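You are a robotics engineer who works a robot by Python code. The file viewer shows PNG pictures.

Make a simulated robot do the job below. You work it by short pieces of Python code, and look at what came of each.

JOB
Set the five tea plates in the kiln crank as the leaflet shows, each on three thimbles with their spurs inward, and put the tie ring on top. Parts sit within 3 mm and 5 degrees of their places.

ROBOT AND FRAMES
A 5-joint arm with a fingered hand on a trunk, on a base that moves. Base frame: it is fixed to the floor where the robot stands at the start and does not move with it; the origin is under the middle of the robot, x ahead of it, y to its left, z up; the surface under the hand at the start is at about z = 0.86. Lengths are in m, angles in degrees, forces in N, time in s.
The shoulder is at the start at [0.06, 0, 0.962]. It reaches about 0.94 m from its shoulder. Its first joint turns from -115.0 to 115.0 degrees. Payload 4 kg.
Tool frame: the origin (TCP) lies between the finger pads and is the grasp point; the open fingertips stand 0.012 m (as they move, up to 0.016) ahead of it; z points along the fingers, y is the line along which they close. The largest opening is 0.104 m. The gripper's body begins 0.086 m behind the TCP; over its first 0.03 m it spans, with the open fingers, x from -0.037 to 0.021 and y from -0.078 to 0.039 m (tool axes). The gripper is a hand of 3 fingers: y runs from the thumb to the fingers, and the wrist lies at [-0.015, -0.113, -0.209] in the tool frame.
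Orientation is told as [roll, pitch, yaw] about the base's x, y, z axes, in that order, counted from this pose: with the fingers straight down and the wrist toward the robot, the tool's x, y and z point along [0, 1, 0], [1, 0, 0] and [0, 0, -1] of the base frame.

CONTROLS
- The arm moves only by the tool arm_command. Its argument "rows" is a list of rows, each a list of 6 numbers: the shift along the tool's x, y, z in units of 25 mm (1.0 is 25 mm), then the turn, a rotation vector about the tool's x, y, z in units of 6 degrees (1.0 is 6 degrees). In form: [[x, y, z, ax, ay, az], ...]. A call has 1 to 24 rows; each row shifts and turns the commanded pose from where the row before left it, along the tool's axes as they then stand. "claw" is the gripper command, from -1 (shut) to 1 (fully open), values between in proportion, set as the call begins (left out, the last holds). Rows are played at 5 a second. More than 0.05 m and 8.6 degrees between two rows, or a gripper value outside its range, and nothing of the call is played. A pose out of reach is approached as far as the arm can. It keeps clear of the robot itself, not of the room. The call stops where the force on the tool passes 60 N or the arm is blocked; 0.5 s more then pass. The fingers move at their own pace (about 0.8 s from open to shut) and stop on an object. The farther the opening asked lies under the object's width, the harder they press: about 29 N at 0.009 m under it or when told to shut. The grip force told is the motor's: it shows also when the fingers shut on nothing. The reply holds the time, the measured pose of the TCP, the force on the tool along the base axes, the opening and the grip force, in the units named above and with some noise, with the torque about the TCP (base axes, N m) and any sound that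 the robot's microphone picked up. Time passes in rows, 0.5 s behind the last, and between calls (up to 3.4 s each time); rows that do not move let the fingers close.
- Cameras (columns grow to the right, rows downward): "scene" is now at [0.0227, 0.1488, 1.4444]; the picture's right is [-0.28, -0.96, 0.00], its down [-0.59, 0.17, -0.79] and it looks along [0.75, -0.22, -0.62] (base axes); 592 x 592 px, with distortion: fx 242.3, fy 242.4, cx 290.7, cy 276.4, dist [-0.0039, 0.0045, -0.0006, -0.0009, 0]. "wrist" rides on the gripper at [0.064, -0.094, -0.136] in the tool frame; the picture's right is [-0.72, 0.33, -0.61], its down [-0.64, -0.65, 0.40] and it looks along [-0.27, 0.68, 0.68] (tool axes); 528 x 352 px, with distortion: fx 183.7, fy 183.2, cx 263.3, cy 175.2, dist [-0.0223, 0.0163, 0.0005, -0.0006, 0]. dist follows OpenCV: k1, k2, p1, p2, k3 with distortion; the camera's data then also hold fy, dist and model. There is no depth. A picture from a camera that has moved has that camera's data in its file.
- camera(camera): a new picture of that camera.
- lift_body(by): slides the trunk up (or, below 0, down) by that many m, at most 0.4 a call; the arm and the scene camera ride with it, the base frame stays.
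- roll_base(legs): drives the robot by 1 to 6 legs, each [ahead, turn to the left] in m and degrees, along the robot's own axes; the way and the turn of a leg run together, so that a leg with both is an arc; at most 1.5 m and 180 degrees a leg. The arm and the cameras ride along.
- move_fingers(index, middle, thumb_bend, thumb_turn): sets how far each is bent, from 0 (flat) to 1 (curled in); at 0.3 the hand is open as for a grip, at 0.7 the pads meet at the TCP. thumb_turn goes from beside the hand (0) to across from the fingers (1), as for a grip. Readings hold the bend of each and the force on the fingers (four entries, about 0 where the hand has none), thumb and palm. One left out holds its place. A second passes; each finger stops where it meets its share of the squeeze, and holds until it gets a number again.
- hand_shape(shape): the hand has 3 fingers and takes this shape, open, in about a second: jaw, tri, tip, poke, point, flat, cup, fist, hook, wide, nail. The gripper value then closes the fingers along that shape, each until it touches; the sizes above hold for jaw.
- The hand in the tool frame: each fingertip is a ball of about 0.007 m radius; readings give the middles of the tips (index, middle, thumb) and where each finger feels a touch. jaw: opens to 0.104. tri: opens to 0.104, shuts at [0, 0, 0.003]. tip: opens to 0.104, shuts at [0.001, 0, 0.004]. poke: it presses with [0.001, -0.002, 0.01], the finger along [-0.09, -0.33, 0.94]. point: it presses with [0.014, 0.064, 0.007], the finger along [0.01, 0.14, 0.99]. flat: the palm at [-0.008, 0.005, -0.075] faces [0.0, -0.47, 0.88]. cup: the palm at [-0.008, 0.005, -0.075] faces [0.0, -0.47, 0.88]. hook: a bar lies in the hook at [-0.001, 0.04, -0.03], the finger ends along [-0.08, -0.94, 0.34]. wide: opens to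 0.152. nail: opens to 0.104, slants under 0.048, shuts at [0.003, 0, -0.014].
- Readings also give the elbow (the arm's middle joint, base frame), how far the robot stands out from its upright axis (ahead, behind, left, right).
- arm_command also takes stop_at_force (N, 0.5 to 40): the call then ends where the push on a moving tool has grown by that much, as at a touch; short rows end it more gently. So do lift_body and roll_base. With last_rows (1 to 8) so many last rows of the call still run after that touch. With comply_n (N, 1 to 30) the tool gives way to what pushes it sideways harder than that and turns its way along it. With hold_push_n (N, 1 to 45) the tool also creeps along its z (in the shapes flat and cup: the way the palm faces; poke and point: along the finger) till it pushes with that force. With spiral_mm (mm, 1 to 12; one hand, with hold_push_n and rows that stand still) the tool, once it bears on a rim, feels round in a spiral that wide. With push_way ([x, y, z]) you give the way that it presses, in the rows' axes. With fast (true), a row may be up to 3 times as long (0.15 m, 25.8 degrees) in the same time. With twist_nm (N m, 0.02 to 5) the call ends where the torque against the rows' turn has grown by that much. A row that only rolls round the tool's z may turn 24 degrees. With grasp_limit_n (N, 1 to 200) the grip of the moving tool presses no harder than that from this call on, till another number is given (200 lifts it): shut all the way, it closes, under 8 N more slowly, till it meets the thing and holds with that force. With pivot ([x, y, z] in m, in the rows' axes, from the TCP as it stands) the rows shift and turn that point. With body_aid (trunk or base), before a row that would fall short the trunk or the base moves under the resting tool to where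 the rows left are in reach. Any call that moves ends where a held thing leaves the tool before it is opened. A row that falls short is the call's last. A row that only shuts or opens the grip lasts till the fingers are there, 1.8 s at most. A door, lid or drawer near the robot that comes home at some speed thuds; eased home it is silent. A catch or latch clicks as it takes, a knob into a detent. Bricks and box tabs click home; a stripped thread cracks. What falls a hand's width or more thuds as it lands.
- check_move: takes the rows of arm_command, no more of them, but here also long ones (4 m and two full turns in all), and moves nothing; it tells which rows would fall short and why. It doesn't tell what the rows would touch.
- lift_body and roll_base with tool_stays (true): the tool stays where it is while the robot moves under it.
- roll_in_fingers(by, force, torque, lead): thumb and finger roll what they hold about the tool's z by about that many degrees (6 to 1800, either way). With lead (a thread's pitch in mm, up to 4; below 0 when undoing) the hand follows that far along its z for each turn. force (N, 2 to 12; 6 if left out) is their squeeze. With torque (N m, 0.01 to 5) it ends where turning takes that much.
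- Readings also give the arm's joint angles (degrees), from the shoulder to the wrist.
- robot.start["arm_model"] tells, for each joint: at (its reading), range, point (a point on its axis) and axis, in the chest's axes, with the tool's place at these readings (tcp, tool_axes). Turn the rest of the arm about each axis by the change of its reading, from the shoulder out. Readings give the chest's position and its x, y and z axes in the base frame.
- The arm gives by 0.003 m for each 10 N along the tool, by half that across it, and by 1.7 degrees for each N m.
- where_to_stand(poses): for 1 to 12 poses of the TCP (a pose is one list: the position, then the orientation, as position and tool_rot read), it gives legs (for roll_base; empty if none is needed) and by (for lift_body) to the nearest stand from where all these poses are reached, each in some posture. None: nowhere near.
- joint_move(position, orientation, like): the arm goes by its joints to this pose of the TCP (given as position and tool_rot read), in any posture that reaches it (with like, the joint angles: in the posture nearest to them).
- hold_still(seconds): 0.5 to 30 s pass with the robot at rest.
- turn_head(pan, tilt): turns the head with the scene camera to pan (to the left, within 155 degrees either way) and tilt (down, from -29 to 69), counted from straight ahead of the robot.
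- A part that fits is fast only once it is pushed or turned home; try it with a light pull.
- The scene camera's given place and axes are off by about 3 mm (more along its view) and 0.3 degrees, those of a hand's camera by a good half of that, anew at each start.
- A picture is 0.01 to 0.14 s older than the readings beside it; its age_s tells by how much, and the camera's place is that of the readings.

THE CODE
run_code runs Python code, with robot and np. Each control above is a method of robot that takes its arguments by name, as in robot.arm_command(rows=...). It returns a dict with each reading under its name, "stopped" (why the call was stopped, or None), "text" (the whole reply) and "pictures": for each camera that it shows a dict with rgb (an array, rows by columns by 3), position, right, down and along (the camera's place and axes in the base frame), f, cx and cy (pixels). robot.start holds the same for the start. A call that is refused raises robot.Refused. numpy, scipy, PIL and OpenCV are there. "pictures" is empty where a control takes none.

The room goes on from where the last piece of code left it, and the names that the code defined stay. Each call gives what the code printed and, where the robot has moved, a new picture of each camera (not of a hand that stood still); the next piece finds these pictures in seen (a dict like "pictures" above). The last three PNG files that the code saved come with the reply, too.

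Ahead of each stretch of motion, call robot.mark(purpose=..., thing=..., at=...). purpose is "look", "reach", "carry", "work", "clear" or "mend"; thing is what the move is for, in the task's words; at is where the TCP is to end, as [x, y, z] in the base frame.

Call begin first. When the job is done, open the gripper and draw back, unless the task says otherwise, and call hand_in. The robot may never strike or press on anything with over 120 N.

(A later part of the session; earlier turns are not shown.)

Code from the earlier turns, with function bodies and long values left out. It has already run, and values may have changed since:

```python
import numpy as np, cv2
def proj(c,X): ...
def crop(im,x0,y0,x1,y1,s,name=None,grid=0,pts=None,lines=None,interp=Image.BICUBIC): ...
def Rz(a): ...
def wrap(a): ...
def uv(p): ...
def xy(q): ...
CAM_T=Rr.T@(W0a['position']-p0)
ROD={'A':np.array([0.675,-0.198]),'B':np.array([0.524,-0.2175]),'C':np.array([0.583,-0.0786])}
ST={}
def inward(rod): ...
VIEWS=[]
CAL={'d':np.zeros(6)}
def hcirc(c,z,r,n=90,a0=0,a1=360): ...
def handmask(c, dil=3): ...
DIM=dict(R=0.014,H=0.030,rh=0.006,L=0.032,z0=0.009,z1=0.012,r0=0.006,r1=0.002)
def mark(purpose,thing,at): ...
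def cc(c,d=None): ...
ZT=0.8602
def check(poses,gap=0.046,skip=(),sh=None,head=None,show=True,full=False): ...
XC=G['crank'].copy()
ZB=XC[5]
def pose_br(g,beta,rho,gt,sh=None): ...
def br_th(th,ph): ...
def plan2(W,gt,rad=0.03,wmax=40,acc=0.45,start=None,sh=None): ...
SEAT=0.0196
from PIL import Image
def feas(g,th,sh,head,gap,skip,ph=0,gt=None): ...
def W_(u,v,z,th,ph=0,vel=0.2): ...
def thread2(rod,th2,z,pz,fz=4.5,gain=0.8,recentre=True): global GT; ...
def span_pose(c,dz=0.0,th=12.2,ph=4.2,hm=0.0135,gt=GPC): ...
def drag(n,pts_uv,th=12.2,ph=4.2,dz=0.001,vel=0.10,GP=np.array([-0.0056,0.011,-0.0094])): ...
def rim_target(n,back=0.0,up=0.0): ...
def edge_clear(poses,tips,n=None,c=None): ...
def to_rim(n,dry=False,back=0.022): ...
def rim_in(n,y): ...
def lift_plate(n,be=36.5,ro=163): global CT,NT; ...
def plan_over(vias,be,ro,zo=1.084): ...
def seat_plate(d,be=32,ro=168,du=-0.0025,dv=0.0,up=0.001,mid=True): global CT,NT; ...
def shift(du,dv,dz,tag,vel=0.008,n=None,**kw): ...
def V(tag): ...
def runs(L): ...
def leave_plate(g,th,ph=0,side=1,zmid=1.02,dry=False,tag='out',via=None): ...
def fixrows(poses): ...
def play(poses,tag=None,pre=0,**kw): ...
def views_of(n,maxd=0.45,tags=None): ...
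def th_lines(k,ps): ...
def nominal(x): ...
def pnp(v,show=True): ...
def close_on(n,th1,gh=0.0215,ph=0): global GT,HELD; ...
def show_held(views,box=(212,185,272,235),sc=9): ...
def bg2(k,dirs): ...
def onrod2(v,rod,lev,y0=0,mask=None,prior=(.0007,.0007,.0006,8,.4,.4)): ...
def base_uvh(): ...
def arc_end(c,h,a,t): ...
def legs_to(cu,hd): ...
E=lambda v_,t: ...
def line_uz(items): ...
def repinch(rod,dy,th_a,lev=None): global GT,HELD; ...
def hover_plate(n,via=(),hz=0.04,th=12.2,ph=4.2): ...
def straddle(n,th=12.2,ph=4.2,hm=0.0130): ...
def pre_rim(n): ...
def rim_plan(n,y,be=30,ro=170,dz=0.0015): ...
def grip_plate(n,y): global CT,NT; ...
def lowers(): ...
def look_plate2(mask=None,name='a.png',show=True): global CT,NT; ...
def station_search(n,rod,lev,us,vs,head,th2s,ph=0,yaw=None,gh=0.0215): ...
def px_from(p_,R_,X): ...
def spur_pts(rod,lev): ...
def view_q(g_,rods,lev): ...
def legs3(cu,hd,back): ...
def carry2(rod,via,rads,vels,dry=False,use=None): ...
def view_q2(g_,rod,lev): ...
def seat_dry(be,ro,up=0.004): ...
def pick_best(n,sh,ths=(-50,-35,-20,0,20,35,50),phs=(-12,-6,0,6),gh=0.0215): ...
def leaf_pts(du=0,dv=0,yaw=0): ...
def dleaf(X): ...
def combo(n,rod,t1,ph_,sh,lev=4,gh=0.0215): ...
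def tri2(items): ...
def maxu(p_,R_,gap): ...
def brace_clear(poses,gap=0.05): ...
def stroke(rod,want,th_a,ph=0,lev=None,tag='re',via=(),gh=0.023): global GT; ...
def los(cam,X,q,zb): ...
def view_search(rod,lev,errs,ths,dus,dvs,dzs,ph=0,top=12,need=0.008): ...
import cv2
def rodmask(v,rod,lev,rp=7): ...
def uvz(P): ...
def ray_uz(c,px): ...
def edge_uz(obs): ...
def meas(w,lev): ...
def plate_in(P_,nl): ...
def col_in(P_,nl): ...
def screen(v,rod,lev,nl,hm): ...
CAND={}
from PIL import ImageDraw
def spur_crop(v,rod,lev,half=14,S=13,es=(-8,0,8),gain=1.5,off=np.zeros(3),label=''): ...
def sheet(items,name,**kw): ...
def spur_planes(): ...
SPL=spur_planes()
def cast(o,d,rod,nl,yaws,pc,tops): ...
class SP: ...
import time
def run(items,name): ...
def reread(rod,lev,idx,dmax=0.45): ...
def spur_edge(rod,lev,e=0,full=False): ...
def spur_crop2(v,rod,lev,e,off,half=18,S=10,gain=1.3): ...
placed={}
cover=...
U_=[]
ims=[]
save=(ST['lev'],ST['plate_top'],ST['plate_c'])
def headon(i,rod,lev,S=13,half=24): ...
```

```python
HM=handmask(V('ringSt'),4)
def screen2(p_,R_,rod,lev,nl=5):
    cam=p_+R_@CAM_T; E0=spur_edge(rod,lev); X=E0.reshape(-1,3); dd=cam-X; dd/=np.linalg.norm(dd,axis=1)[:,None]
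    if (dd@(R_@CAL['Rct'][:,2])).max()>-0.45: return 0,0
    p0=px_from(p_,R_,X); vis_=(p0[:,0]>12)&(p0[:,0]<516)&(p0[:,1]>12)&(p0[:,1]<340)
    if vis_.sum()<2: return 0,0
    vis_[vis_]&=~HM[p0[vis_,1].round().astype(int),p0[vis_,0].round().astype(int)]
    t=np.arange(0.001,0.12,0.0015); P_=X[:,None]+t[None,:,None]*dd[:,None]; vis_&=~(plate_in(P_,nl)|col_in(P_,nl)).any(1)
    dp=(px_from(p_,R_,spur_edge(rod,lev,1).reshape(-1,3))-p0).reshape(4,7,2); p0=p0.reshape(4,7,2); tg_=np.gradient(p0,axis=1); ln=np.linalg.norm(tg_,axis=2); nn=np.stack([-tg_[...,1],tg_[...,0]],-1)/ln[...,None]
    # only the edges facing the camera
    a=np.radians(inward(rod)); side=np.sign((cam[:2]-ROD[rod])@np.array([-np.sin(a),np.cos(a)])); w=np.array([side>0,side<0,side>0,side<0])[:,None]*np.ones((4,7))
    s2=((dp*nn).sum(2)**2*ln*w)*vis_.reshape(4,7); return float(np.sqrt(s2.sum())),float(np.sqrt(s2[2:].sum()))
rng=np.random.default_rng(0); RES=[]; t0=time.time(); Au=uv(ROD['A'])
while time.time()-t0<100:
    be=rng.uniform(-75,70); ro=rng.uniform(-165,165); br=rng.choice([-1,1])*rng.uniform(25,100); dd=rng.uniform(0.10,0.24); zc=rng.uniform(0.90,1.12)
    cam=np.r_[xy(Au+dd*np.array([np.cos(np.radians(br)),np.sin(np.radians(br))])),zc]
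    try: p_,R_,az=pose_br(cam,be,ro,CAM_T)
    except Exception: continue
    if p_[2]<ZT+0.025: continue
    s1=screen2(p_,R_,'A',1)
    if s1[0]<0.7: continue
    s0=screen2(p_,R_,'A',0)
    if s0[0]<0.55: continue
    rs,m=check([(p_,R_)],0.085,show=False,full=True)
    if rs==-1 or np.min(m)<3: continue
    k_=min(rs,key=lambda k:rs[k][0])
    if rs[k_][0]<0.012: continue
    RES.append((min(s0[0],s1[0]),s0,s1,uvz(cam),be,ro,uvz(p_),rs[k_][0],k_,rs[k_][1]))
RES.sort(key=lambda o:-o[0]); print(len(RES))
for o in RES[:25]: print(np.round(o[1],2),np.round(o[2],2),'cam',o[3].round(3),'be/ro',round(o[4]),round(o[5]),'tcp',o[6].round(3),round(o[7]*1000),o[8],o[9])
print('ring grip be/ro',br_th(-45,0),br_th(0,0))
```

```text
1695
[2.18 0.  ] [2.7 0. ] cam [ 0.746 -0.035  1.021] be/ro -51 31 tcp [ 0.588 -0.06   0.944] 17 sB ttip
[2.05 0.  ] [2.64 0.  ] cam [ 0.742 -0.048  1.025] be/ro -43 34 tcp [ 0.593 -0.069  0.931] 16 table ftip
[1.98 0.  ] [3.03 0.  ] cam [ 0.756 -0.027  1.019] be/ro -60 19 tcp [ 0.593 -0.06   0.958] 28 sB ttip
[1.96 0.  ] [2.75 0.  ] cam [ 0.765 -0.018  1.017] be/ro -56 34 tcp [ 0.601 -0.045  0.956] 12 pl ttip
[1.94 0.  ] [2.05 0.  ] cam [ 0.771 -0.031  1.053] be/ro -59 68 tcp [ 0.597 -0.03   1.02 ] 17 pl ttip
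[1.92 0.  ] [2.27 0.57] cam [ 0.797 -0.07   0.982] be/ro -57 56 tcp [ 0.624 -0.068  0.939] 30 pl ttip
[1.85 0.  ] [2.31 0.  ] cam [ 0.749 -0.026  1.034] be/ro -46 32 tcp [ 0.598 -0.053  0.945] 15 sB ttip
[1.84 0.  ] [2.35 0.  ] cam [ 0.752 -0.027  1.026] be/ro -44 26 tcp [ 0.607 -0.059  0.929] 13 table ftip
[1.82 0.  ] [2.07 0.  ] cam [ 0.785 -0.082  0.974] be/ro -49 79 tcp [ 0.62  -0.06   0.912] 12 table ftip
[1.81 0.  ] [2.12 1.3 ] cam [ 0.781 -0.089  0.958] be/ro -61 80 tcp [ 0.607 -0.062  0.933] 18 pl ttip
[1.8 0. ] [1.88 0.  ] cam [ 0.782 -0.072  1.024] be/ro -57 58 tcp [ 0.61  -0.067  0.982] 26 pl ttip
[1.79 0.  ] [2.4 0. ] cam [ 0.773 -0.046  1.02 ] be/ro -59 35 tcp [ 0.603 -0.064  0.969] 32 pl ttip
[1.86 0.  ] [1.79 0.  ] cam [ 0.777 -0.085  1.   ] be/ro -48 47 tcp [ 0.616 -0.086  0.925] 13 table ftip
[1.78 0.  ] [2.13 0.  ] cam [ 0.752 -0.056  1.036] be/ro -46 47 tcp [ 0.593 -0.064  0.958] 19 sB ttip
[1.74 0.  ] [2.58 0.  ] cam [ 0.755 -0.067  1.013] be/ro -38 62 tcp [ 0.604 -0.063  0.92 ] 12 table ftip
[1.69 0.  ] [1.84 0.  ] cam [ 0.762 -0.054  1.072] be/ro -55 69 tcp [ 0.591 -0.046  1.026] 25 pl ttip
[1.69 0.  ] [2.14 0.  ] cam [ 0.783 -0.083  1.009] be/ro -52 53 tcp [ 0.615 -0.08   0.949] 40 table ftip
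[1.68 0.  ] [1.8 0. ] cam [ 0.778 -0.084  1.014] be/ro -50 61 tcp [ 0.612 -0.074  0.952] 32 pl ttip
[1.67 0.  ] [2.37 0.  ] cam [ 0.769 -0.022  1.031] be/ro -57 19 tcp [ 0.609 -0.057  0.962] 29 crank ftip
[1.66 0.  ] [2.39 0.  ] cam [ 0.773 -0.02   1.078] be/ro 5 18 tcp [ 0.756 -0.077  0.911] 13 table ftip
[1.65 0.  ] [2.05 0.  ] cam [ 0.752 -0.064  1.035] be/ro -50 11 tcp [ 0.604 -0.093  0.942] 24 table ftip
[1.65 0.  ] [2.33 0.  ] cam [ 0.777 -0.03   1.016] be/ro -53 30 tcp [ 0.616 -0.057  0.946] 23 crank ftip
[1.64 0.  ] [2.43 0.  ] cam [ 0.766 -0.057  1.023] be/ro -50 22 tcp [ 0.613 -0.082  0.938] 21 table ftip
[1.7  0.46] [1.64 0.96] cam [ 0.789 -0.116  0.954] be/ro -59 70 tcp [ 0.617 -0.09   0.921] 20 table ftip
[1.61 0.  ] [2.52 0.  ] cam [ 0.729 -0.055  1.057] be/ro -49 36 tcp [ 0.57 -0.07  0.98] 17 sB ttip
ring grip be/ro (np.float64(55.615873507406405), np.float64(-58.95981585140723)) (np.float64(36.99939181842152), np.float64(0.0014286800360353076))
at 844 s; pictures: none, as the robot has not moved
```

```python
def screen3(p_,R_,rod,lev,nl=5):
    cam=p_+R_@CAM_T; D_=DIM; xs=np.linspace(0.0132,0.029,24); t=((xs-0.011)/0.018)[:,None]; a=np.radians(inward(rod)); side=np.sign((cam[:2]-ROD[rod])@np.array([-np.sin(a),np.cos(a)]))
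    E_=np.array([np.array([0.011,side*0.0056,0.007])*(1-t)+t*np.array([0.029,side*0.002,0.0124]),np.array([0.011,0,0.017])*(1-t)+t*np.array([0.029,0,0.0167])]).reshape(-1,3); o=np.r_[ROD[rod],ZB+0.03*lev]
    X=E_@Rz(inward(rod)).T+o; dd=cam-X; dd/=np.linalg.norm(dd,axis=1)[:,None]
    if (dd@(R_@CAL['Rct'][:,2])).max()>-0.45: return 0,0
    p0=px_from(p_,R_,X); vis_=(p0[:,0]>20)&(p0[:,0]<510)&(p0[:,1]>16)&(p0[:,1]<334)
    if vis_.sum()<2: return 0,0
    vis_[vis_]&=~HM[p0[vis_,1].round().astype(int),p0[vis_,0].round().astype(int)]
    tt=np.arange(0.001,0.16,0.001); P_=X[:,None]+tt[None,:,None]*dd[:,None]; vis_&=~(plate_in(P_,nl)|col_in(P_,nl)).any(1)
    dp=(px_from(p_,R_,E_@Rz(inward(rod)+1).T+o)-p0).reshape(2,24,2); p0=p0.reshape(2,24,2); tg_=np.gradient(p0,axis=1); ln=np.linalg.norm(tg_,axis=2); nn=np.stack([-tg_[...,1],tg_[...,0]],-1)/ln[...,None]
    return tuple(np.sqrt((((dp*nn).sum(2)**2*ln)*vis_.reshape(2,24)).sum(1)))
RES=[]; t0=time.time()
while time.time()-t0<120:
    be=rng.uniform(-20,35); ro=rng.uniform(-40,50); br=-rng.uniform(45,110); dd=rng.uniform(0.05,0.16); zc=rng.uniform(1.03,1.14)
    cam=np.r_[xy(Au+dd*np.array([np.cos(np.radians(br)),np.sin(np.radians(br))])),zc]
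    try: p_,R_,az=pose_br(cam,be,ro,CAM_T)
    except Exception: continue
    if p_[2]<ZT+0.03: continue
    s0=screen3(p_,R_,'A',0)
    if min(s0)<0.35: continue
    s1=screen3(p_,R_,'A',1)
    if min(s1)<0.45: continue
    rs,m=check([(p_,R_)],0.085,show=False,full=True)
    if rs==-1 or np.min(m)<3: continue
    k_=min(rs,key=lambda k:rs[k][0])
    if rs[k_][0]<0.016: continue
    RES.append((min(s0[1],s1[1])+0.4*min(s0[0],s1[0]),s0,s1,uvz(cam),be,ro,uvz(p_),rs[k_][0],k_,rs[k_][1],p_,R_))
RES.sort(key=lambda o:-o[0]); print(len(RES))
for o in RES[:22]: print(np.round(o[1],2),np.round(o[2],2),[np.round(screen3(o[-2],o[-1],'A',l),1).tolist() for l in (2,3,4)],'cam',o[3].round(3),'be/ro',round(o[4]),round(o[5]),'tcp',o[6].round(3),round(o[7]*1000),o[8],o[9])
```

```text
5898
[1.39 1.5 ] [2.03 2.31] [[0, 0], [0, 0], [0, 0]] cam [0.692 0.008 1.058] be/ro 32 26 tcp [ 0.746 -0.053  0.9  ] 19 table ftip
[1.12 1.49] [1.53 2.12] [[0, 0], [0, 0], [0, 0]] cam [0.677 0.007 1.052] be/ro 30 -33 tcp [ 0.784 -0.054  0.925] 22 pl cam
[1.34 1.35] [2.13 2.02] [[0, 0], [0, 0], [0, 0]] cam [0.7   0.014 1.056] be/ro 22 -33 tcp [ 0.788 -0.045  0.914] 25 table ftip
[1.12 1.4 ] [1.59 1.54] [[0, 0], [0, 0], [0, 0]] cam [ 0.678 -0.016  1.05 ] be/ro 22 -26 tcp [ 0.753 -0.084  0.905] 17 table ftip
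[1.26 1.34] [1.81 2.03] [[0, 0], [0, 0], [0, 0]] cam [0.695 0.007 1.065] be/ro 32 30 tcp [ 0.744 -0.051  0.904] 22 table ftip
[1.14 1.36] [1.6  2.01] [[1.2, 0.0], [0, 0], [0, 0]] cam [0.681 0.015 1.058] be/ro 30 8 tcp [ 0.745 -0.054  0.907] 28 pl cam
[1.13 1.36] [1.61 2.03] [[0, 0], [0, 0], [0, 0]] cam [0.682 0.009 1.054] be/ro 25 -7 tcp [ 0.746 -0.061  0.904] 20 table ftip
[1.14 1.32] [1.57 1.89] [[2.4, 0.0], [0, 0], [0, 0]] cam [0.684 0.003 1.057] be/ro 26 -37 tcp [ 0.784 -0.055  0.923] 29 pl cam
[1.3 1.4] [1.7  1.25] [[0, 0], [0, 0], [0, 0]] cam [0.7   0.001 1.064] be/ro 31 33 tcp [ 0.745 -0.055  0.902] 19 table ftip
[1.22 1.28] [1.9  1.86] [[0, 0], [0, 0], [0, 0]] cam [0.705 0.004 1.087] be/ro 32 22 tcp [ 0.762 -0.06   0.932] 50 rodA cam
[1.07 1.3 ] [1.51 1.95] [[0, 0], [0, 0], [0, 0]] cam [0.68  0.005 1.06 ] be/ro 28 18 tcp [ 0.73  -0.06   0.902] 21 table ftip
[1.21 1.24] [1.93 1.86] [[0, 0], [0, 0], [0, 0]] cam [0.703 0.011 1.06 ] be/ro 18 -23 tcp [ 0.771 -0.053  0.909] 19 table ftip
[1.08 1.28] [1.48 1.82] [[1.4, 0.0], [0, 0], [0, 0]] cam [0.682 0.014 1.072] be/ro 33 11 tcp [ 0.751 -0.054  0.923] 36 rodA cam
[1.17 1.23] [1.67 1.83] [[1.8, 0.0], [0, 0], [0, 0]] cam [0.7   0.012 1.067] be/ro 25 16 tcp [ 0.743 -0.053  0.907] 23 table ftip
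[1.08 1.26] [1.49 1.81] [[2.0, 0.0], [0, 0], [0, 0]] cam [0.688 0.015 1.073] be/ro 32 13 tcp [ 0.753 -0.052  0.923] 34 rodA cam
[1.07 1.26] [1.49 1.85] [[2.3, 0.0], [0, 0], [0, 0]] cam [0.681 0.002 1.05 ] be/ro 22 -32 tcp [ 0.766 -0.059  0.907] 19 table ftip
[1.24 1.19] [1.95 1.55] [[0, 0], [0, 0], [0, 0]] cam [ 0.716 -0.001  1.068] be/ro 14 -30 tcp [ 0.779 -0.062  0.915] 22 table ftip
[1.37 1.14] [1.99 1.17] [[0, 0], [0, 0], [0, 0]] cam [ 0.724 -0.006  1.078] be/ro 21 24 tcp [ 0.747 -0.066  0.912] 24 table ftip
[0.96 1.3 ] [1.51 1.89] [[1.7, 0.0], [0, 0], [0, 0]] cam [0.68  0.012 1.064] be/ro 31 14 tcp [ 0.742 -0.055  0.912] 33 table ftip
[0.94 1.3 ] [1.3  1.91] [[0, 0], [0, 0], [0, 0]] cam [ 0.675 -0.011  1.047] be/ro 22 -34 tcp [ 0.762 -0.074  0.906] 17 table ftip
[1.07 1.25] [1.67 1.84] [[2.6, 0.0], [0, 0], [0, 0]] cam [0.693 0.011 1.07 ] be/ro 30 21 tcp [ 0.746 -0.052  0.913] 32 table ftip
[1.21 1.19] [1.72 1.29] [[0, 0], [0, 0], [0, 0]] cam [0.713 0.005 1.081] be/ro 28 31 tcp [ 0.752 -0.052  0.917] 32 table ftip
at 844 s; pictures: none, as the robot has not moved
```

```python
for cu,cv_,cz,be,ro in ((0.70,0.0,1.095,22,0),(0.695,0.005,1.09,25,5),(0.695,0.005,1.09,18,5),(0.70,0.002,1.085,20,15),(0.69,0.002,1.085,22,10),(0.70,-0.005,1.10,15,15),(0.70,0.004,1.10,20,20)):
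    p_,R_,az=pose_br(np.r_[xy([cu,cv_]),cz],be,ro,CAM_T); print((cu,cv_,cz,be,ro),[np.round(screen3(p_,R_,'A',l),1).tolist() for l in range(5)],uvz(p_).round(3),px_from(p_,R_,np.array([[*ROD['A'],ZB+0.01],[*ROD['A'],ZB+0.135]])).round(0).tolist(),end=' '); check([(p_,R_)],0.085)
```

```text
(0.7, 0.0, 1.095, 22, 0) [[0.9, 1.0], [1.3, 1.4], [0, 0], [0, 0], [0, 0]] [ 0.75  -0.07   0.939] [[71.0, 187.0], [-125.0, 99.0]] 1 rows; joint margins [ 93.  70.  53. 103. 172.] | clear: table 54(ftip@0) rodA 57(cam@0) sA 69(cam@0) pl 72(cam@0) crank 75(ttip@0)
(0.695, 0.005, 1.09, 25, 5) [[1.0, 1.0], [1.3, 1.4], [1.1, 0.0], [0, 0], [0, 0]] [ 0.748 -0.064  0.935] [[74.0, 205.0], [-119.0, 123.0]] 1 rows; joint margins [ 93.  69.  49. 109. 167.] | clear: rodA 50(cam@0) table 53(ftip@0) sA 62(cam@0) pl 64(cam@0) crank 65(ttip@0)
(0.695, 0.005, 1.09, 18, 5) [[0.8, 0.9], [1.1, 1.2], [1.6, 1.8], [0, 0], [0, 0]] [ 0.729 -0.062  0.929] [[99.0, 180.0], [-67.0, 100.0]] 1 rows; joint margins [ 93.  70.  51. 100. 167.] | clear: table 41(ftip@0) rodA 51(cam@0) crank 59(ttip@0) pl 61(ttip@0) sA 63(cam@0)
(0.7, 0.002, 1.085, 20, 15) [[0.9, 0.9], [1.3, 1.3], [2.1, 0.0], [0, 0], [0, 0]] [ 0.729 -0.062  0.922] [[91.0, 210.0], [-158.0, 166.0]] 1 rows; joint margins [ 94.  70.  49. 105. 157.] | clear: table 34(ftip@0) crank 50(ttip@0) rodA 50(cam@0) pl 56(ttip@0) sA 60(cam@0)
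(0.69, 0.002, 1.085, 22, 10) [[0.8, 1.0], [1.1, 1.4], [1.8, 0.0], [0, 0], [0, 0]] [ 0.729 -0.065  0.925] [[87.0, 196.0], [-125.0, 106.0]] 1 rows; joint margins [ 94.  69.  48. 107. 162.] | clear: table 40(ftip@0) rodA 51(cam@0) crank 53(ttip@0) pl 59(cam@0) sA 61(cam@0)
(0.7, -0.005, 1.1, 15, 15) [[0.7, 0.8], [1.0, 1.1], [1.6, 1.6], [1.0, 0.0], [0, 0]] [ 0.714 -0.067  0.934] [[101.0, 192.0], [-83.0, 154.0]] 1 rows; joint margins [ 95.  68.  50.  98. 157.] | clear: table 43(ftip@0) pl 54(ttip@0) crank 64(ttip@0) rodA 65(cam@0) sA 77(cam@0)
(0.7, 0.004, 1.1, 20, 20) [[0.8, 0.8], [1.0, 1.1], [1.4, 1.6], [2.5, 0.0], [0, 0]] [ 0.725 -0.057  0.935] [[107.0, 220.0], [-52.0, 204.0]] 1 rows; joint margins [ 94.  68.  47. 105. 152.] | clear: table 47(ftip@0) pl 48(ttip@0) rodA 58(cam@0) crank 60(ttip@0) sA 72(cam@0)
at 844 s; pictures: none, as the robot has not moved
```

```python
c1=np.r_[xy([0.695,0.008]),1.165]; c2=np.r_[xy([0.695,0.005]),1.09]
p_,R_,az=pose_br(c1,12,12,CAM_T); print([np.round(screen3(p_,R_,'A',l),1).tolist() for l in range(5)])
mv=plan2([[*xy([0.675,0.01]),1.24,22,4,0.2],[*c1,12,12,0.15]],CAM_T,rad=0.05); c_=check(mv,0.085); assert c_[0]>0.02 and c_[1]>3
mark('look','thimbles',pose_br(c2,18,5,CAM_T)[0]); r=play(mv+[mv[-1]],'inspA1')
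mv=plan2([[*c2,18,5,0.12]],CAM_T); c_=check(mv,0.085); assert c_[0]>0.02 and c_[1]>3
r=play(mv+[mv[-1]],'inspA2')
Image.fromarray(np.hstack([np.array(crop(np.clip(V(t)['rgb']*1.3,0,255),0,60,200,300,4)) for t in ('inspA1','inspA2')])).save('a.png')
```

```text
[[0.4, 0.4], [0.5, 0.5], [0.6, 0.6], [0.8, 0.9], [1.1, 1.2]]
9 rows; joint margins [ 85.  29.  19.  88. 160.] | clear: pl 41(ttip@8) rodB 71(ttip@1) rodA 74(ftip@0) sB 76(ttip@8) sA 89(ftip@1)
t 846.3 F [0.4, -1.2, 0.8] gap 0.0854 0.1  {'stops so far': 1}
  err mm [-1.1  3.3  1.9] deg [-0.09 -0.    0.15]
5 rows; joint margins [ 93.  61.  49.  89. 161.] | clear: pl 40(ttip@0) table 41(ftip@4) rodA 51(cam@4) crank 59(ttip@4) sA 63(cam@4)
t 847.7 F [1.4, -0.8, -0.4] gap 0.0854 0.2  {'stops so far': 1}
  err mm [ 0.2 -0.6 -0.2] deg [ 0.23  0.22 -0.37]
at 848 s; pictures: scene, wrist, a.png
```

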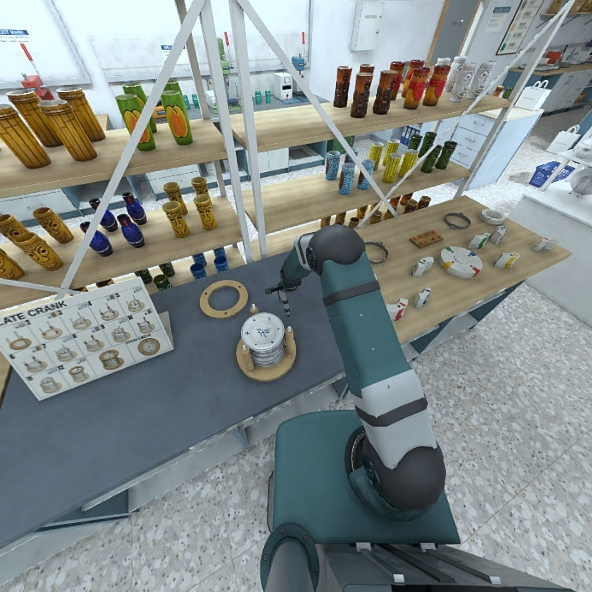

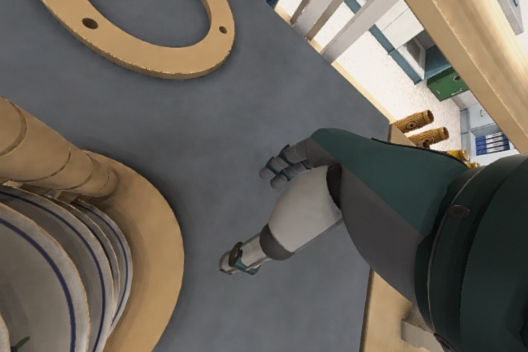

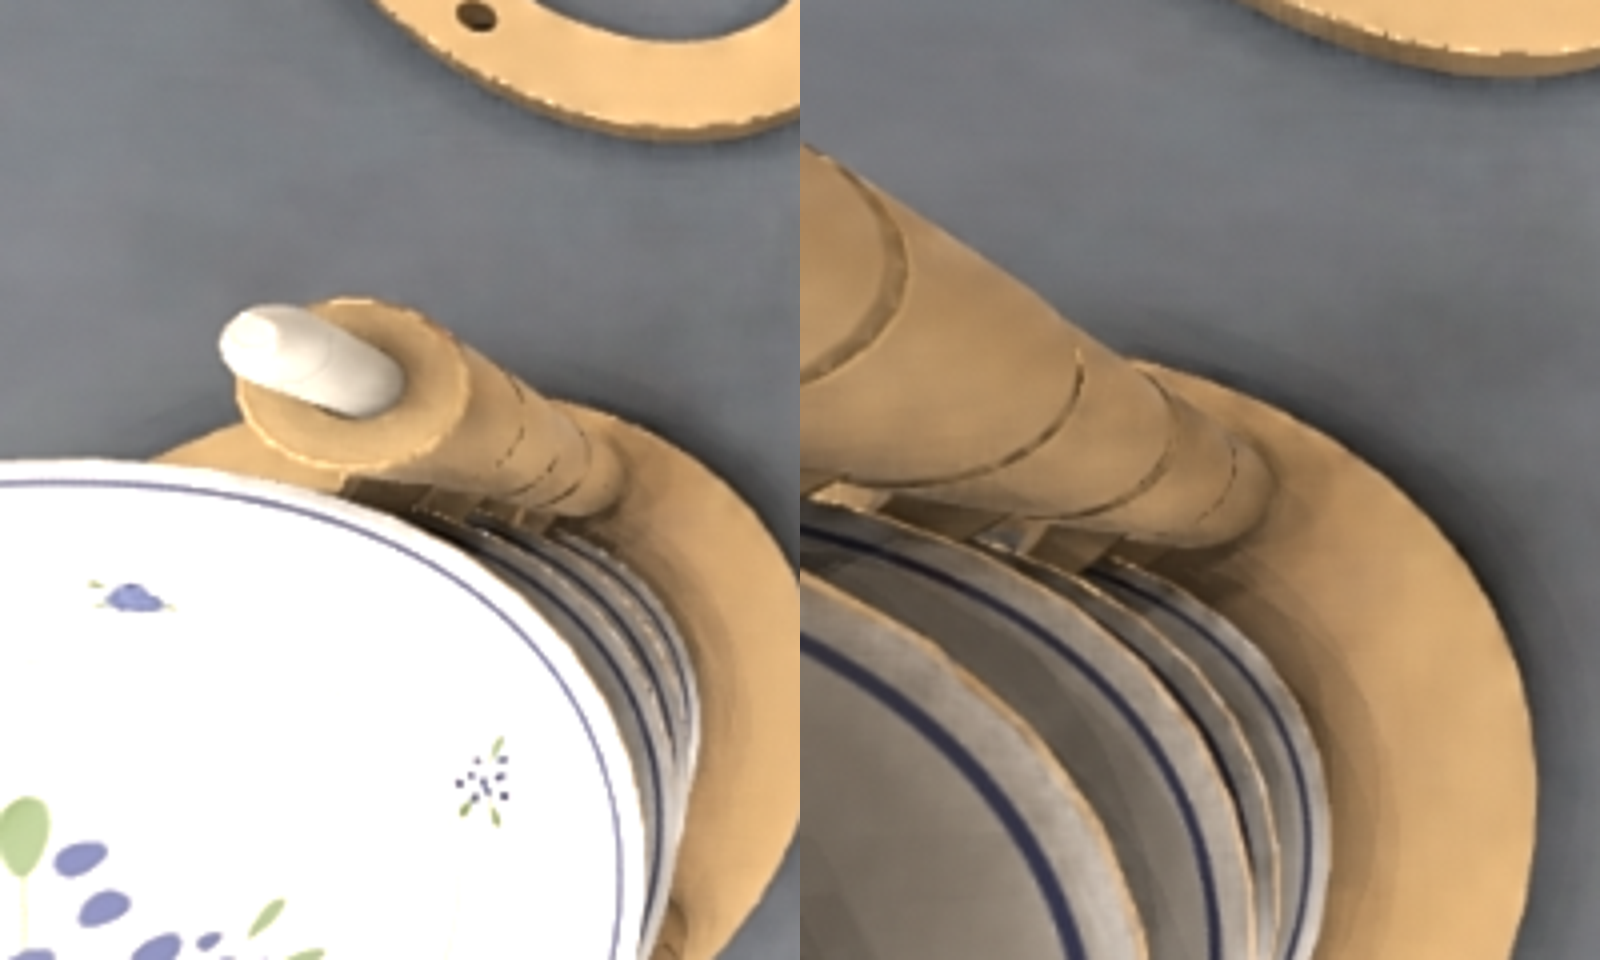

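```python
v=V('inspA2'); fr=[robot.camera(camera='wrist')['pictures']['wrist']['rgb'].astype(float) for _ in range(6)]
print([round(float(np.abs(f_-v['rgb']).mean()),2) for f_ in fr]); v['avg']=np.mean(fr,0)
def ov(v,rod,levs,box,S,off=np.zeros(3),gain=2.2,es=((-5,(0,150,255)),(0,(0,255,0)),(5,(255,0,0))),img=None):
    k=cc(v); x0,y0,x1,y1=box; src_=v.get('avg',v['rgb']) if img is None else img
    im=Image.fromarray((np.clip(src_.astype(float)*gain/255,0,1)**0.8*255).astype(np.uint8)).crop(box).resize(((x1-x0)*S,(y1-y0)*S),Image.BICUBIC); im2=im.copy(); dr=ImageDraw.Draw(im2)
    tf=lambda p:[((a-x0+0.5)*S,(b__-y0+0.5)*S) for a,b__ in p]; a=np.radians(inward(rod)); side=np.sign((k['position'][:2]-ROD[rod])@np.array([-np.sin(a),np.cos(a)]))
    for lev in levs:
        o=np.r_[ROD[rod],ZB+0.03*lev]+off
        for e,col in es:
            for E_ in (np.array([[0.0125,0,0.017],[0.0185,0,0.0169]]),np.array([[0.0115,side*0.0055,0.0071],[0.0175,side*0.0043,0.0089]])): dr.line(tf(proj(k,E_@Rz(inward(rod)+e).T+o)),fill=col)
        for dz in (0,0.03):
            for p in tf(proj(k,hcirc(o[:2],o[2]+dz,0.0126,60,0,360)[0])): dr.point(p,fill=(255,255,255))
    return np.vstack([np.array(im),np.array(im2)])
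Image.fromarray(ov(v,'A',range(4),(0,160,120,212),13)).save('a.png')
Image.fromarray(ov(V('inspA1'),'A',range(5),(70,155,160,205),15)).save('b.png')
```

```text
[0.81, 4.54, 1.26, 0.71, 1.22, 5.85]
at 848 s; pictures: a.png, b.png
```

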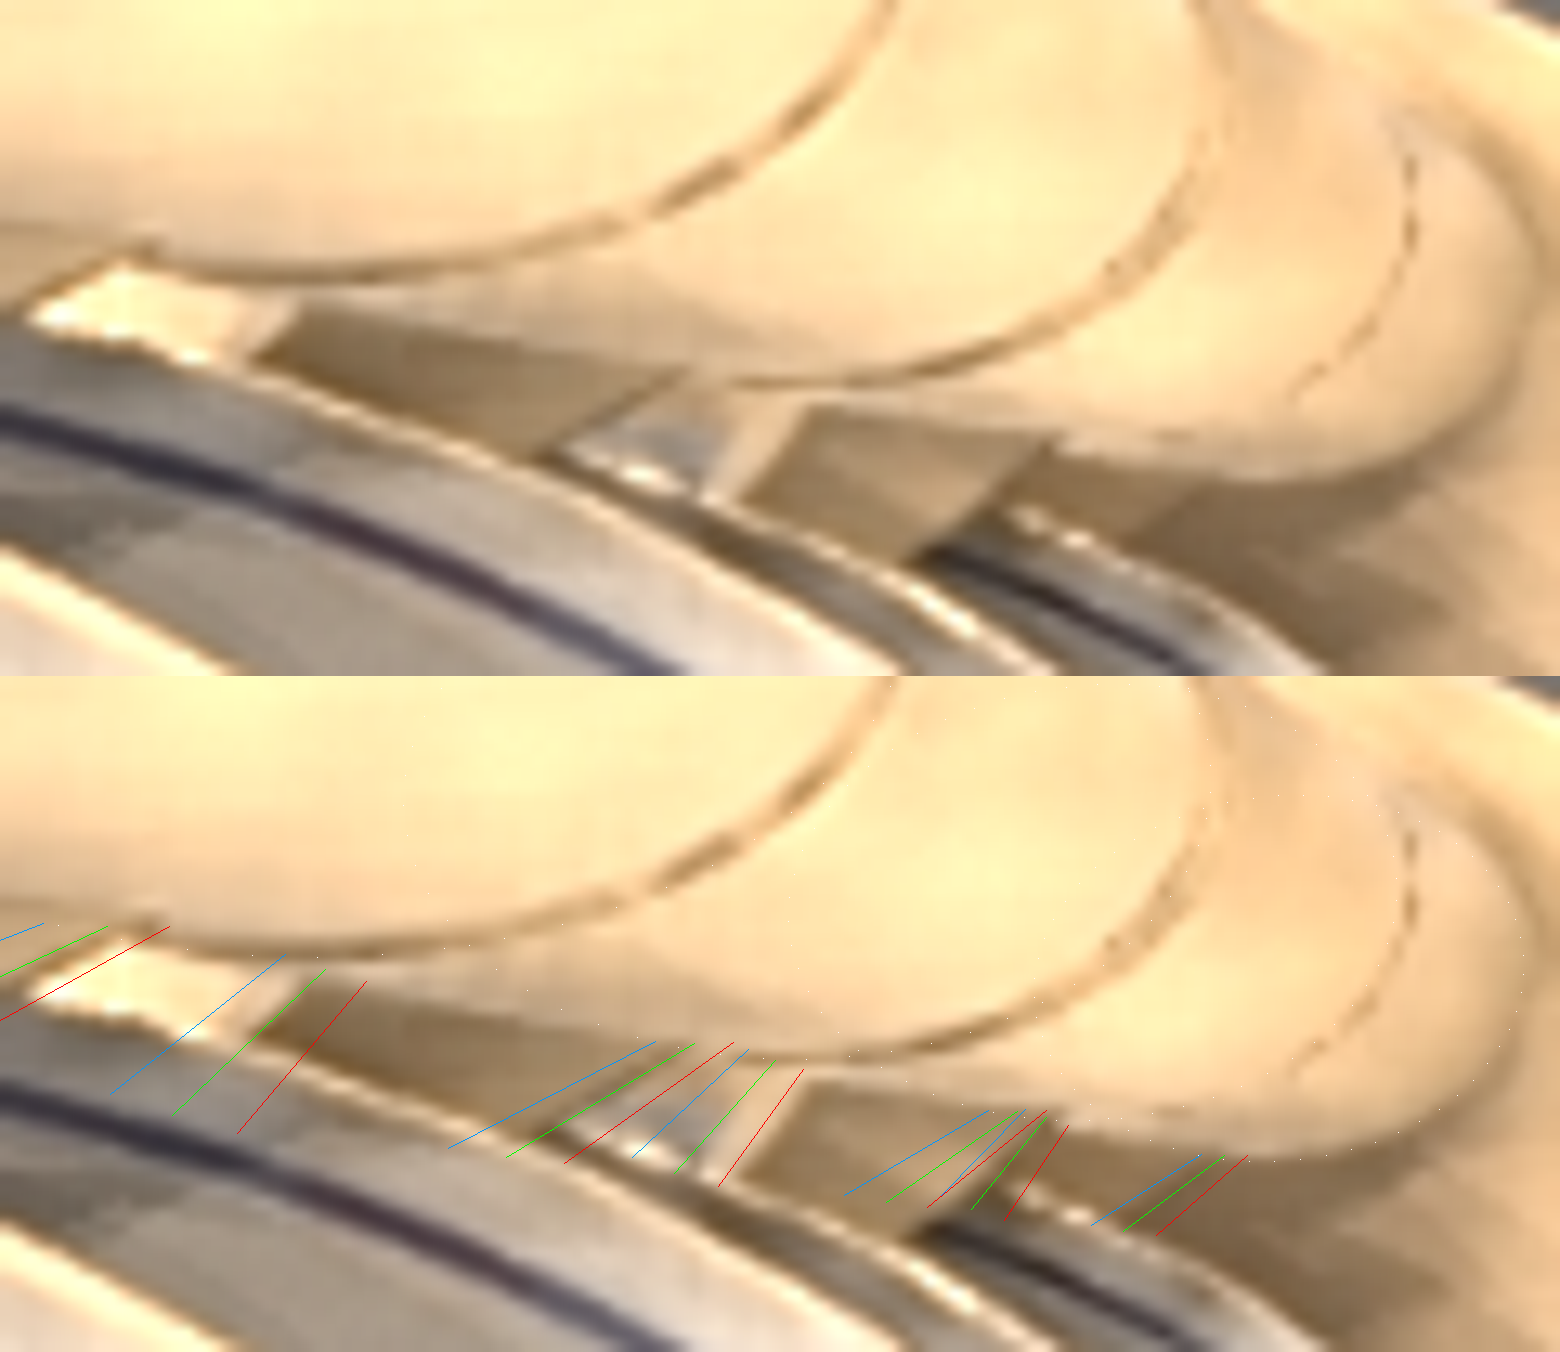

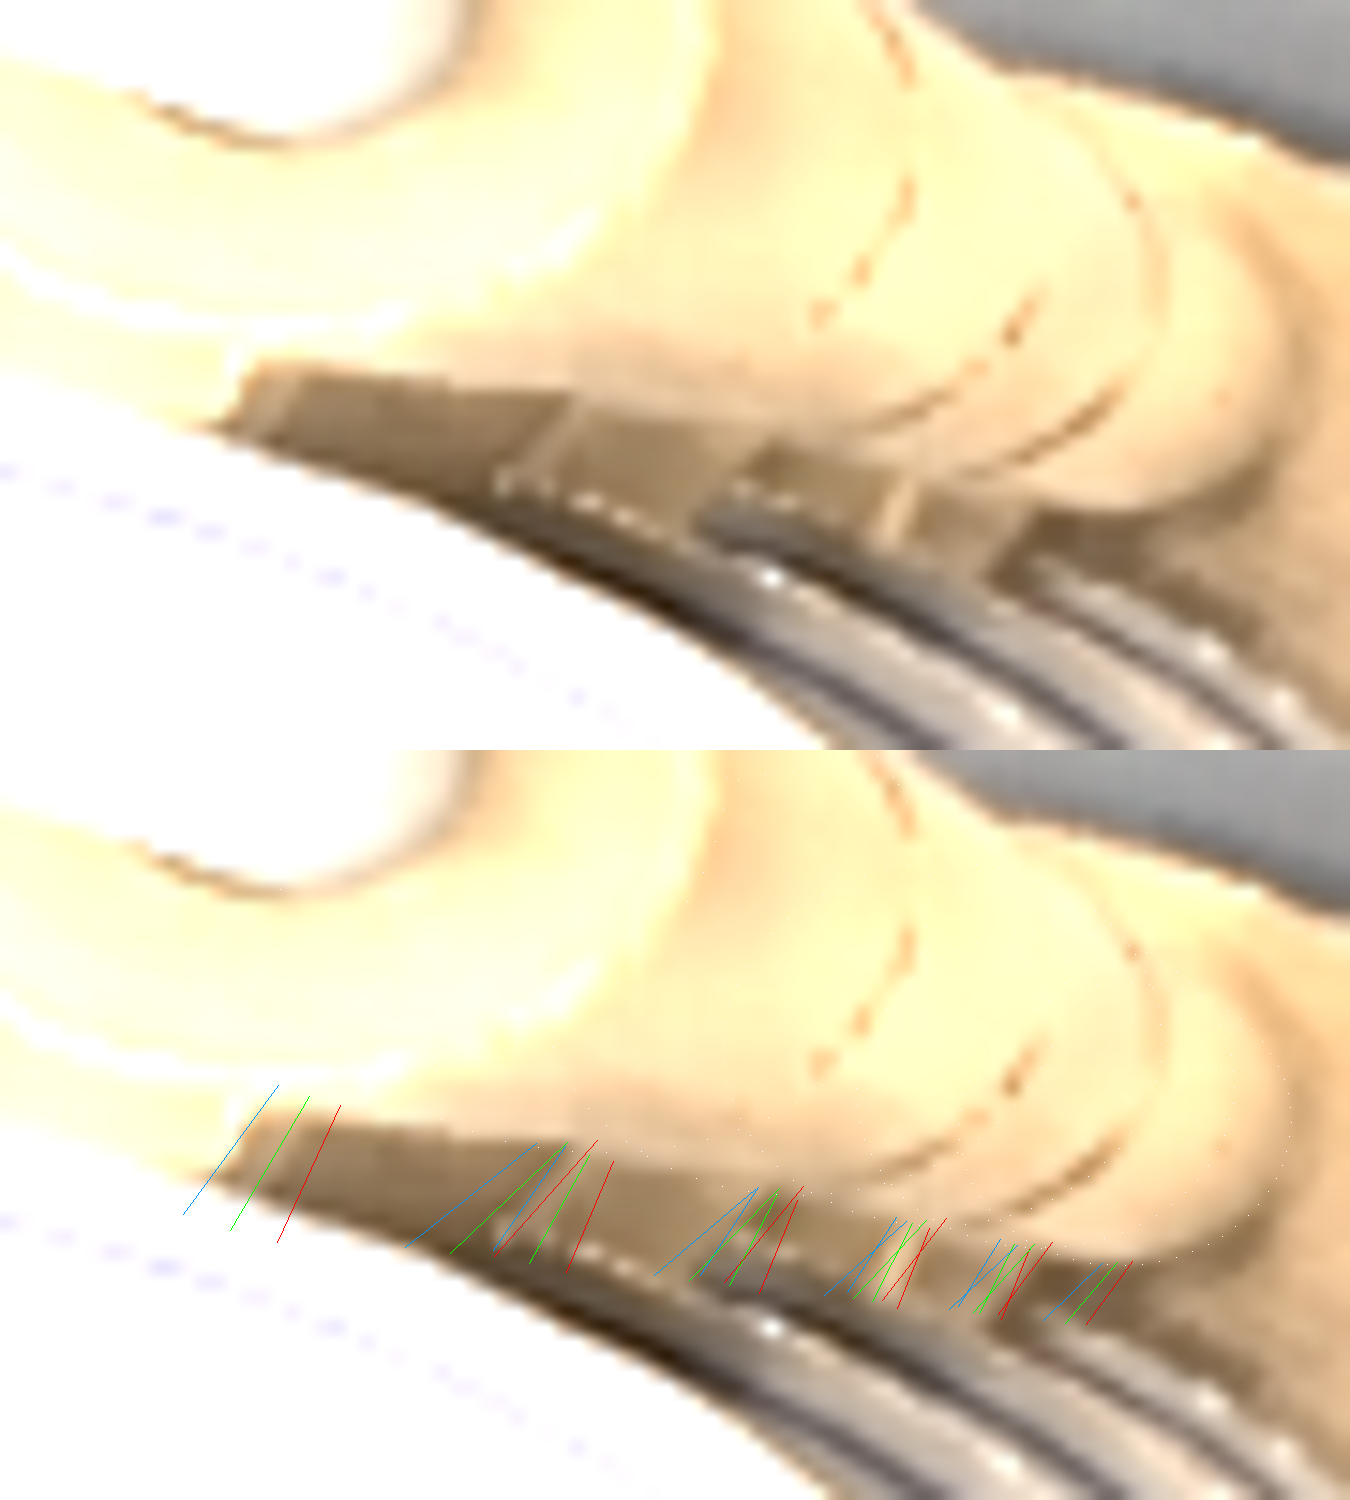

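```python
from scipy.ndimage import map_coordinates
def gray(v): return np.log(np.clip(v.get('avg',v['rgb']).astype(float).mean(2),4,None))
def prof(G_,p,n,rng_=2.5,st=0.1):
    s_=np.arange(-rng_,rng_+1e-6,st); Q=p[:,None]+s_[None,:,None]*n[:,None]; return s_,map_coordinates(G_,[Q[...,1],Q[...,0]],order=3,mode='nearest')
def pn(k,X):
    p=proj(k,X); t=np.gradient(p,axis=0); t/=np.linalg.norm(t,axis=1)[:,None]; return p,np.c_[-t[:,1],t[:,0]]
def visible(k,X,nl=5,hm=None):
    dd=np.array(k['position'])-X; dd/=np.linalg.norm(dd,axis=1)[:,None]; tt=np.arange(0.0015,0.16,0.001); P_=X[:,None]+tt[None,:,None]*dd[:,None]; ok=~(plate_in(P_,nl)|col_in(P_,nl)).any(1)&(dd@np.array(k['along'])<-0.4)
    p=proj(k,X); ok&=(p[:,0]>3)&(p[:,0]<524)&(p[:,1]>3)&(p[:,1]<348)
    if hm is not None: ok[ok]&=~hm[p[ok,1].round().astype(int),p[ok,0].round().astype(int)]
    return ok
def joints(v,rod,hm=None,off0=np.zeros(2)):
    """lateral offset of each joint ring of a column, from its dark line"""
    k=cc(v); G_=gray(v); q=ROD[rod]; w=np.array(k['position'])[:2]-q; a0=np.degrees(np.arctan2(w[1],w[0])); out={}; pts=[]
    for l in range(1,5):
        o=off0.copy(); a=np.radians(a0+np.arange(-64,65,4.)); U=np.c_[np.cos(a),np.sin(a)]
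        for it in range(3):
            X=np.c_[q+o+0.0126*U,np.full(len(a),ZB+0.03*l)]; ok=visible(k,X+np.c_[0.001*U,0*a],hm=hm)&(np.abs(wrap(np.degrees(a)-inward(rod)))>42)
            if ok.sum()<8: break
            p,n=pn(k,X); s_,I_=prof(G_,p,n,3.5); val=0.5*(np.roll(I_,13,1)+np.roll(I_,-13,1))-I_; val[:,:13]=0; val[:,-13:]=0; j=val.argmax(1); wt=np.clip(val.max(1),0,0.12)*ok; d_=s_[j]
            J_=np.stack([((proj(k,X+e)-p)*n).sum(1)/0.001 for e in ([0.001,0,0],[0,0.001,0])],1)
            for _ in range(4):
                ww=wt if _==0 else wt/(1+((d_-J_@x)/0.4)**2); x=np.linalg.solve((J_*ww[:,None]).T@J_+np.eye(2)*2e3,(J_*ww[:,None]).T@d_)
            o=o+x
        else: out[l]=o; pts+=list((p+d_[:,None]*n)[ok&(wt>0.03)])
    return out,pts
def spur_scan(v,rod,lev,o,hm=None,es=np.arange(-14,14.1,0.25)):
    k=cc(v); G_=gray(v); a=np.radians(inward(rod)); side=np.sign((k['position'][:2]-ROD[rod])@np.array([-np.sin(a),np.cos(a)])); O_=np.r_[ROD[rod]+o,ZB+0.03*lev]; res={}
    for nm,xs in (('ridge',np.linspace(0.0135,0.027,46)),('low',np.linspace(0.0125,0.027,46))):
        t=((xs-0.011)/0.018)[:,None]; E_=(np.array([0.011,0,0.017])*(1-t)+t*np.array([0.029,0,0.0167])) if nm=='ridge' else (np.array([0.011,side*0.0056,0.007])*(1-t)+t*np.array([0.029,side*0.002,0.0124]))
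        ok=visible(k,E_@Rz(inward(rod)).T+O_,hm=hm); ok&=np.roll(ok,-3)
        if ok.sum()<4: continue
        sc=[]
        for e in es:
            p,n=pn(k,E_@Rz(inward(rod)+e).T+O_); f_=lambda s:map_coordinates(G_,(p+s*n)[ok][:,::-1].T,order=3); sc.append((f_(0.5)-f_(-0.5)).mean())
        sc=np.array(sc); A_=np.abs(sc); pk=[j for j in range(1,len(es)-1) if A_[j]>=A_[j-1] and A_[j]>A_[j+1] and A_[j]>0.03]; pk.sort(key=lambda j:-A_[j]); res[nm]=[(float(es[j]),round(float(sc[j]),2)) for j in pk[:3]]
    return res
def column(v,rod,hm=None,levs=range(5)):
    hm=handmask(v,3) if hm is None else hm; jo,pts=joints(v,rod,hm); print(v['tag'],rod,'joint offsets uv mm',{l:(uv(o)*1000).round(1).tolist() for l,o in jo.items()}); mean=np.mean(list(jo.values()),0) if jo else np.zeros(2)
    for lev in levs:
        near=[jo[l] for l in (lev,lev+1) if l in jo]; o=np.mean(near,0) if near else mean; r_=spur_scan(v,rod,lev,o,hm)
        if r_: print('  ',lev,r_)
    return pts
for t in ('inspA2','inspA1'): pts=column(V(t),'A')
v=V('inspA2'); pts=joints(v,'A')[1]; crop(np.clip(v['avg']*1.5,0,255),0,90,130,215,10,pts=np.array(pts)).save('a.png')
for i,rod in ((309,'B'),(310,'B'),(263,'A'),(254,'C'),(271,'C'),(179,'C')): column(VIEWS[i],rod,levs=range(VIEWS[i]['lev']))
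```

```text
inspA2 A joint offsets uv mm {1: [0.5, -0.5], 2: [0.3, -0.4], 3: [0.2, 0.2], 4: [0.3, -0.1]}
   0 {'ridge': [(-3.25, 0.28), (0.5, -0.06)], 'low': [(-4.5, 0.19), (-12.5, -0.06), (11.0, 0.04)]}
   1 {'ridge': [(5.0, 0.4), (-13.25, -0.14), (-1.5, -0.11)], 'low': [(5.25, 0.35), (9.75, -0.07)]}
   2 {'ridge': [(-0.75, 0.51), (-9.5, -0.11), (-4.75, 0.05)], 'low': [(1.0, -0.22), (-2.5, 0.15), (5.25, 0.07)]}
inspA1 A joint offsets uv mm {1: [-0.0, -4.8], 2: [0.3, 0.3], 3: [0.2, 0.8], 4: [0.3, 0.8]}
   0 {'ridge': [(-11.75, 0.51), (2.25, -0.14), (9.5, 0.03)], 'low': [(0.0, -0.14), (-6.0, -0.1)]}
   1 {'ridge': [(-4.5, 0.36), (-11.25, -0.3), (5.75, -0.06)], 'low': [(-4.5, 0.44), (7.0, -0.06), (-13.5, -0.04)]}
   2 {'ridge': [(-1.25, 0.2), (6.75, -0.16), (12.25, -0.05)], 'low': [(7.5, 0.29), (0.5, -0.26), (-13.75, 0.09)]}
   3 {'ridge': [(-1.0, -0.22), (3.75, 0.12), (-5.5, 0.11)], 'low': [(2.0, 0.21), (12.0, -0.1)]}
   4 {'ridge': [(-2.0, 0.46), (4.75, 0.24), (-5.75, -0.07)], 'low': [(6.5, -0.21), (2.25, 0.15), (11.75, 0.14)]}
edgeP5b B joint offsets uv mm {1: [1.1, 0.9], 2: [0.1, 0.6]}
   0 {'low': [(-1.75, 0.16)]}
   1 {'ridge': [(5.0, 0.63), (-5.0, -0.06)], 'low': [(-0.5, -0.29), (-5.75, 0.13), (12.75, 0.03)]}
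freeP5 B joint offsets uv mm {1: [0.5, -0.2], 2: [0.2, 0.2], 3: [0.9, -0.2]}
   0 {'low': [(-1.25, 0.18), (4.75, -0.08)]}
   1 {'low': [(-0.25, -0.23), (-5.0, 0.11)]}
   2 {'low': [(2.5, -0.11), (-2.25, 0.09)]}
   3 {'low': [(4.25, 0.29), (12.5, -0.2), (-4.0, 0.17)]}
pivA A joint offsets uv mm {1: [-0.0, 1.1], 2: [0.3, 0.8], 3: [-0.8, 0.8], 4: [-1.2, -1.2]}
   0 {'ridge': [(8.0, 0.64), (-3.25, -0.53), (-13.5, 0.12)], 'low': [(-4.5, 0.17), (3.25, -0.08), (12.0, 0.04)]}
   1 {'ridge': [(11.0, 0.68), (3.5, -0.57), (-6.75, 0.1)], 'low': [(-2.0, 0.54), (-13.0, -0.37), (8.25, -0.16)]}
   2 {'ridge': [(-3.25, -0.45)], 'low': [(-1.5, 0.76), (-10.0, -0.42), (7.75, -0.11)]}
overB C joint offsets uv mm {}
   2 {'low': [(6.25, -0.17), (0.0, 0.1), (-4.5, -0.05)]}
   3 {'ridge': [(2.75, 0.47), (11.5, -0.06), (6.75, -0.06)], 'low': [(-2.5, 0.09), (2.75, -0.09), (-7.25, -0.04)]}
exA4b C joint offsets uv mm {1: [-0.3, 0.2], 2: [3.1, 1.5], 3: [0.4, 0.3]}
   0 {'ridge': [(-9.75, 0.09), (-3.25, -0.09), (5.25, 0.07)], 'low': [(11.0, 0.09), (-0.25, -0.06)]}
   1 {'ridge': [(-3.25, -0.08), (3.5, 0.03), (-12.75, 0.03)], 'low': [(-8.0, -0.18), (13.75, 0.12)]}
   2 {'ridge': [(-2.0, 1.08), (-13.5, -0.57), (7.75, -0.2)], 'low': [(-4.5, -0.08), (7.75, 0.05)]}
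   3 {'ridge': [(3.25, 0.73), (13.0, -0.12)], 'low': [(1.5, -0.48), (12.5, 0.41)]}
relB3 C joint offsets uv mm {3: [1.6, -9.0], 4: [-4.3, -6.5]}
   0 {'low': [(11.5, -0.04)]}
   1 {'low': [(-8.0, -0.04)]}
   2 {'low': [(10.5, -0.07)]}
at 848 s; pictures: a.png
```

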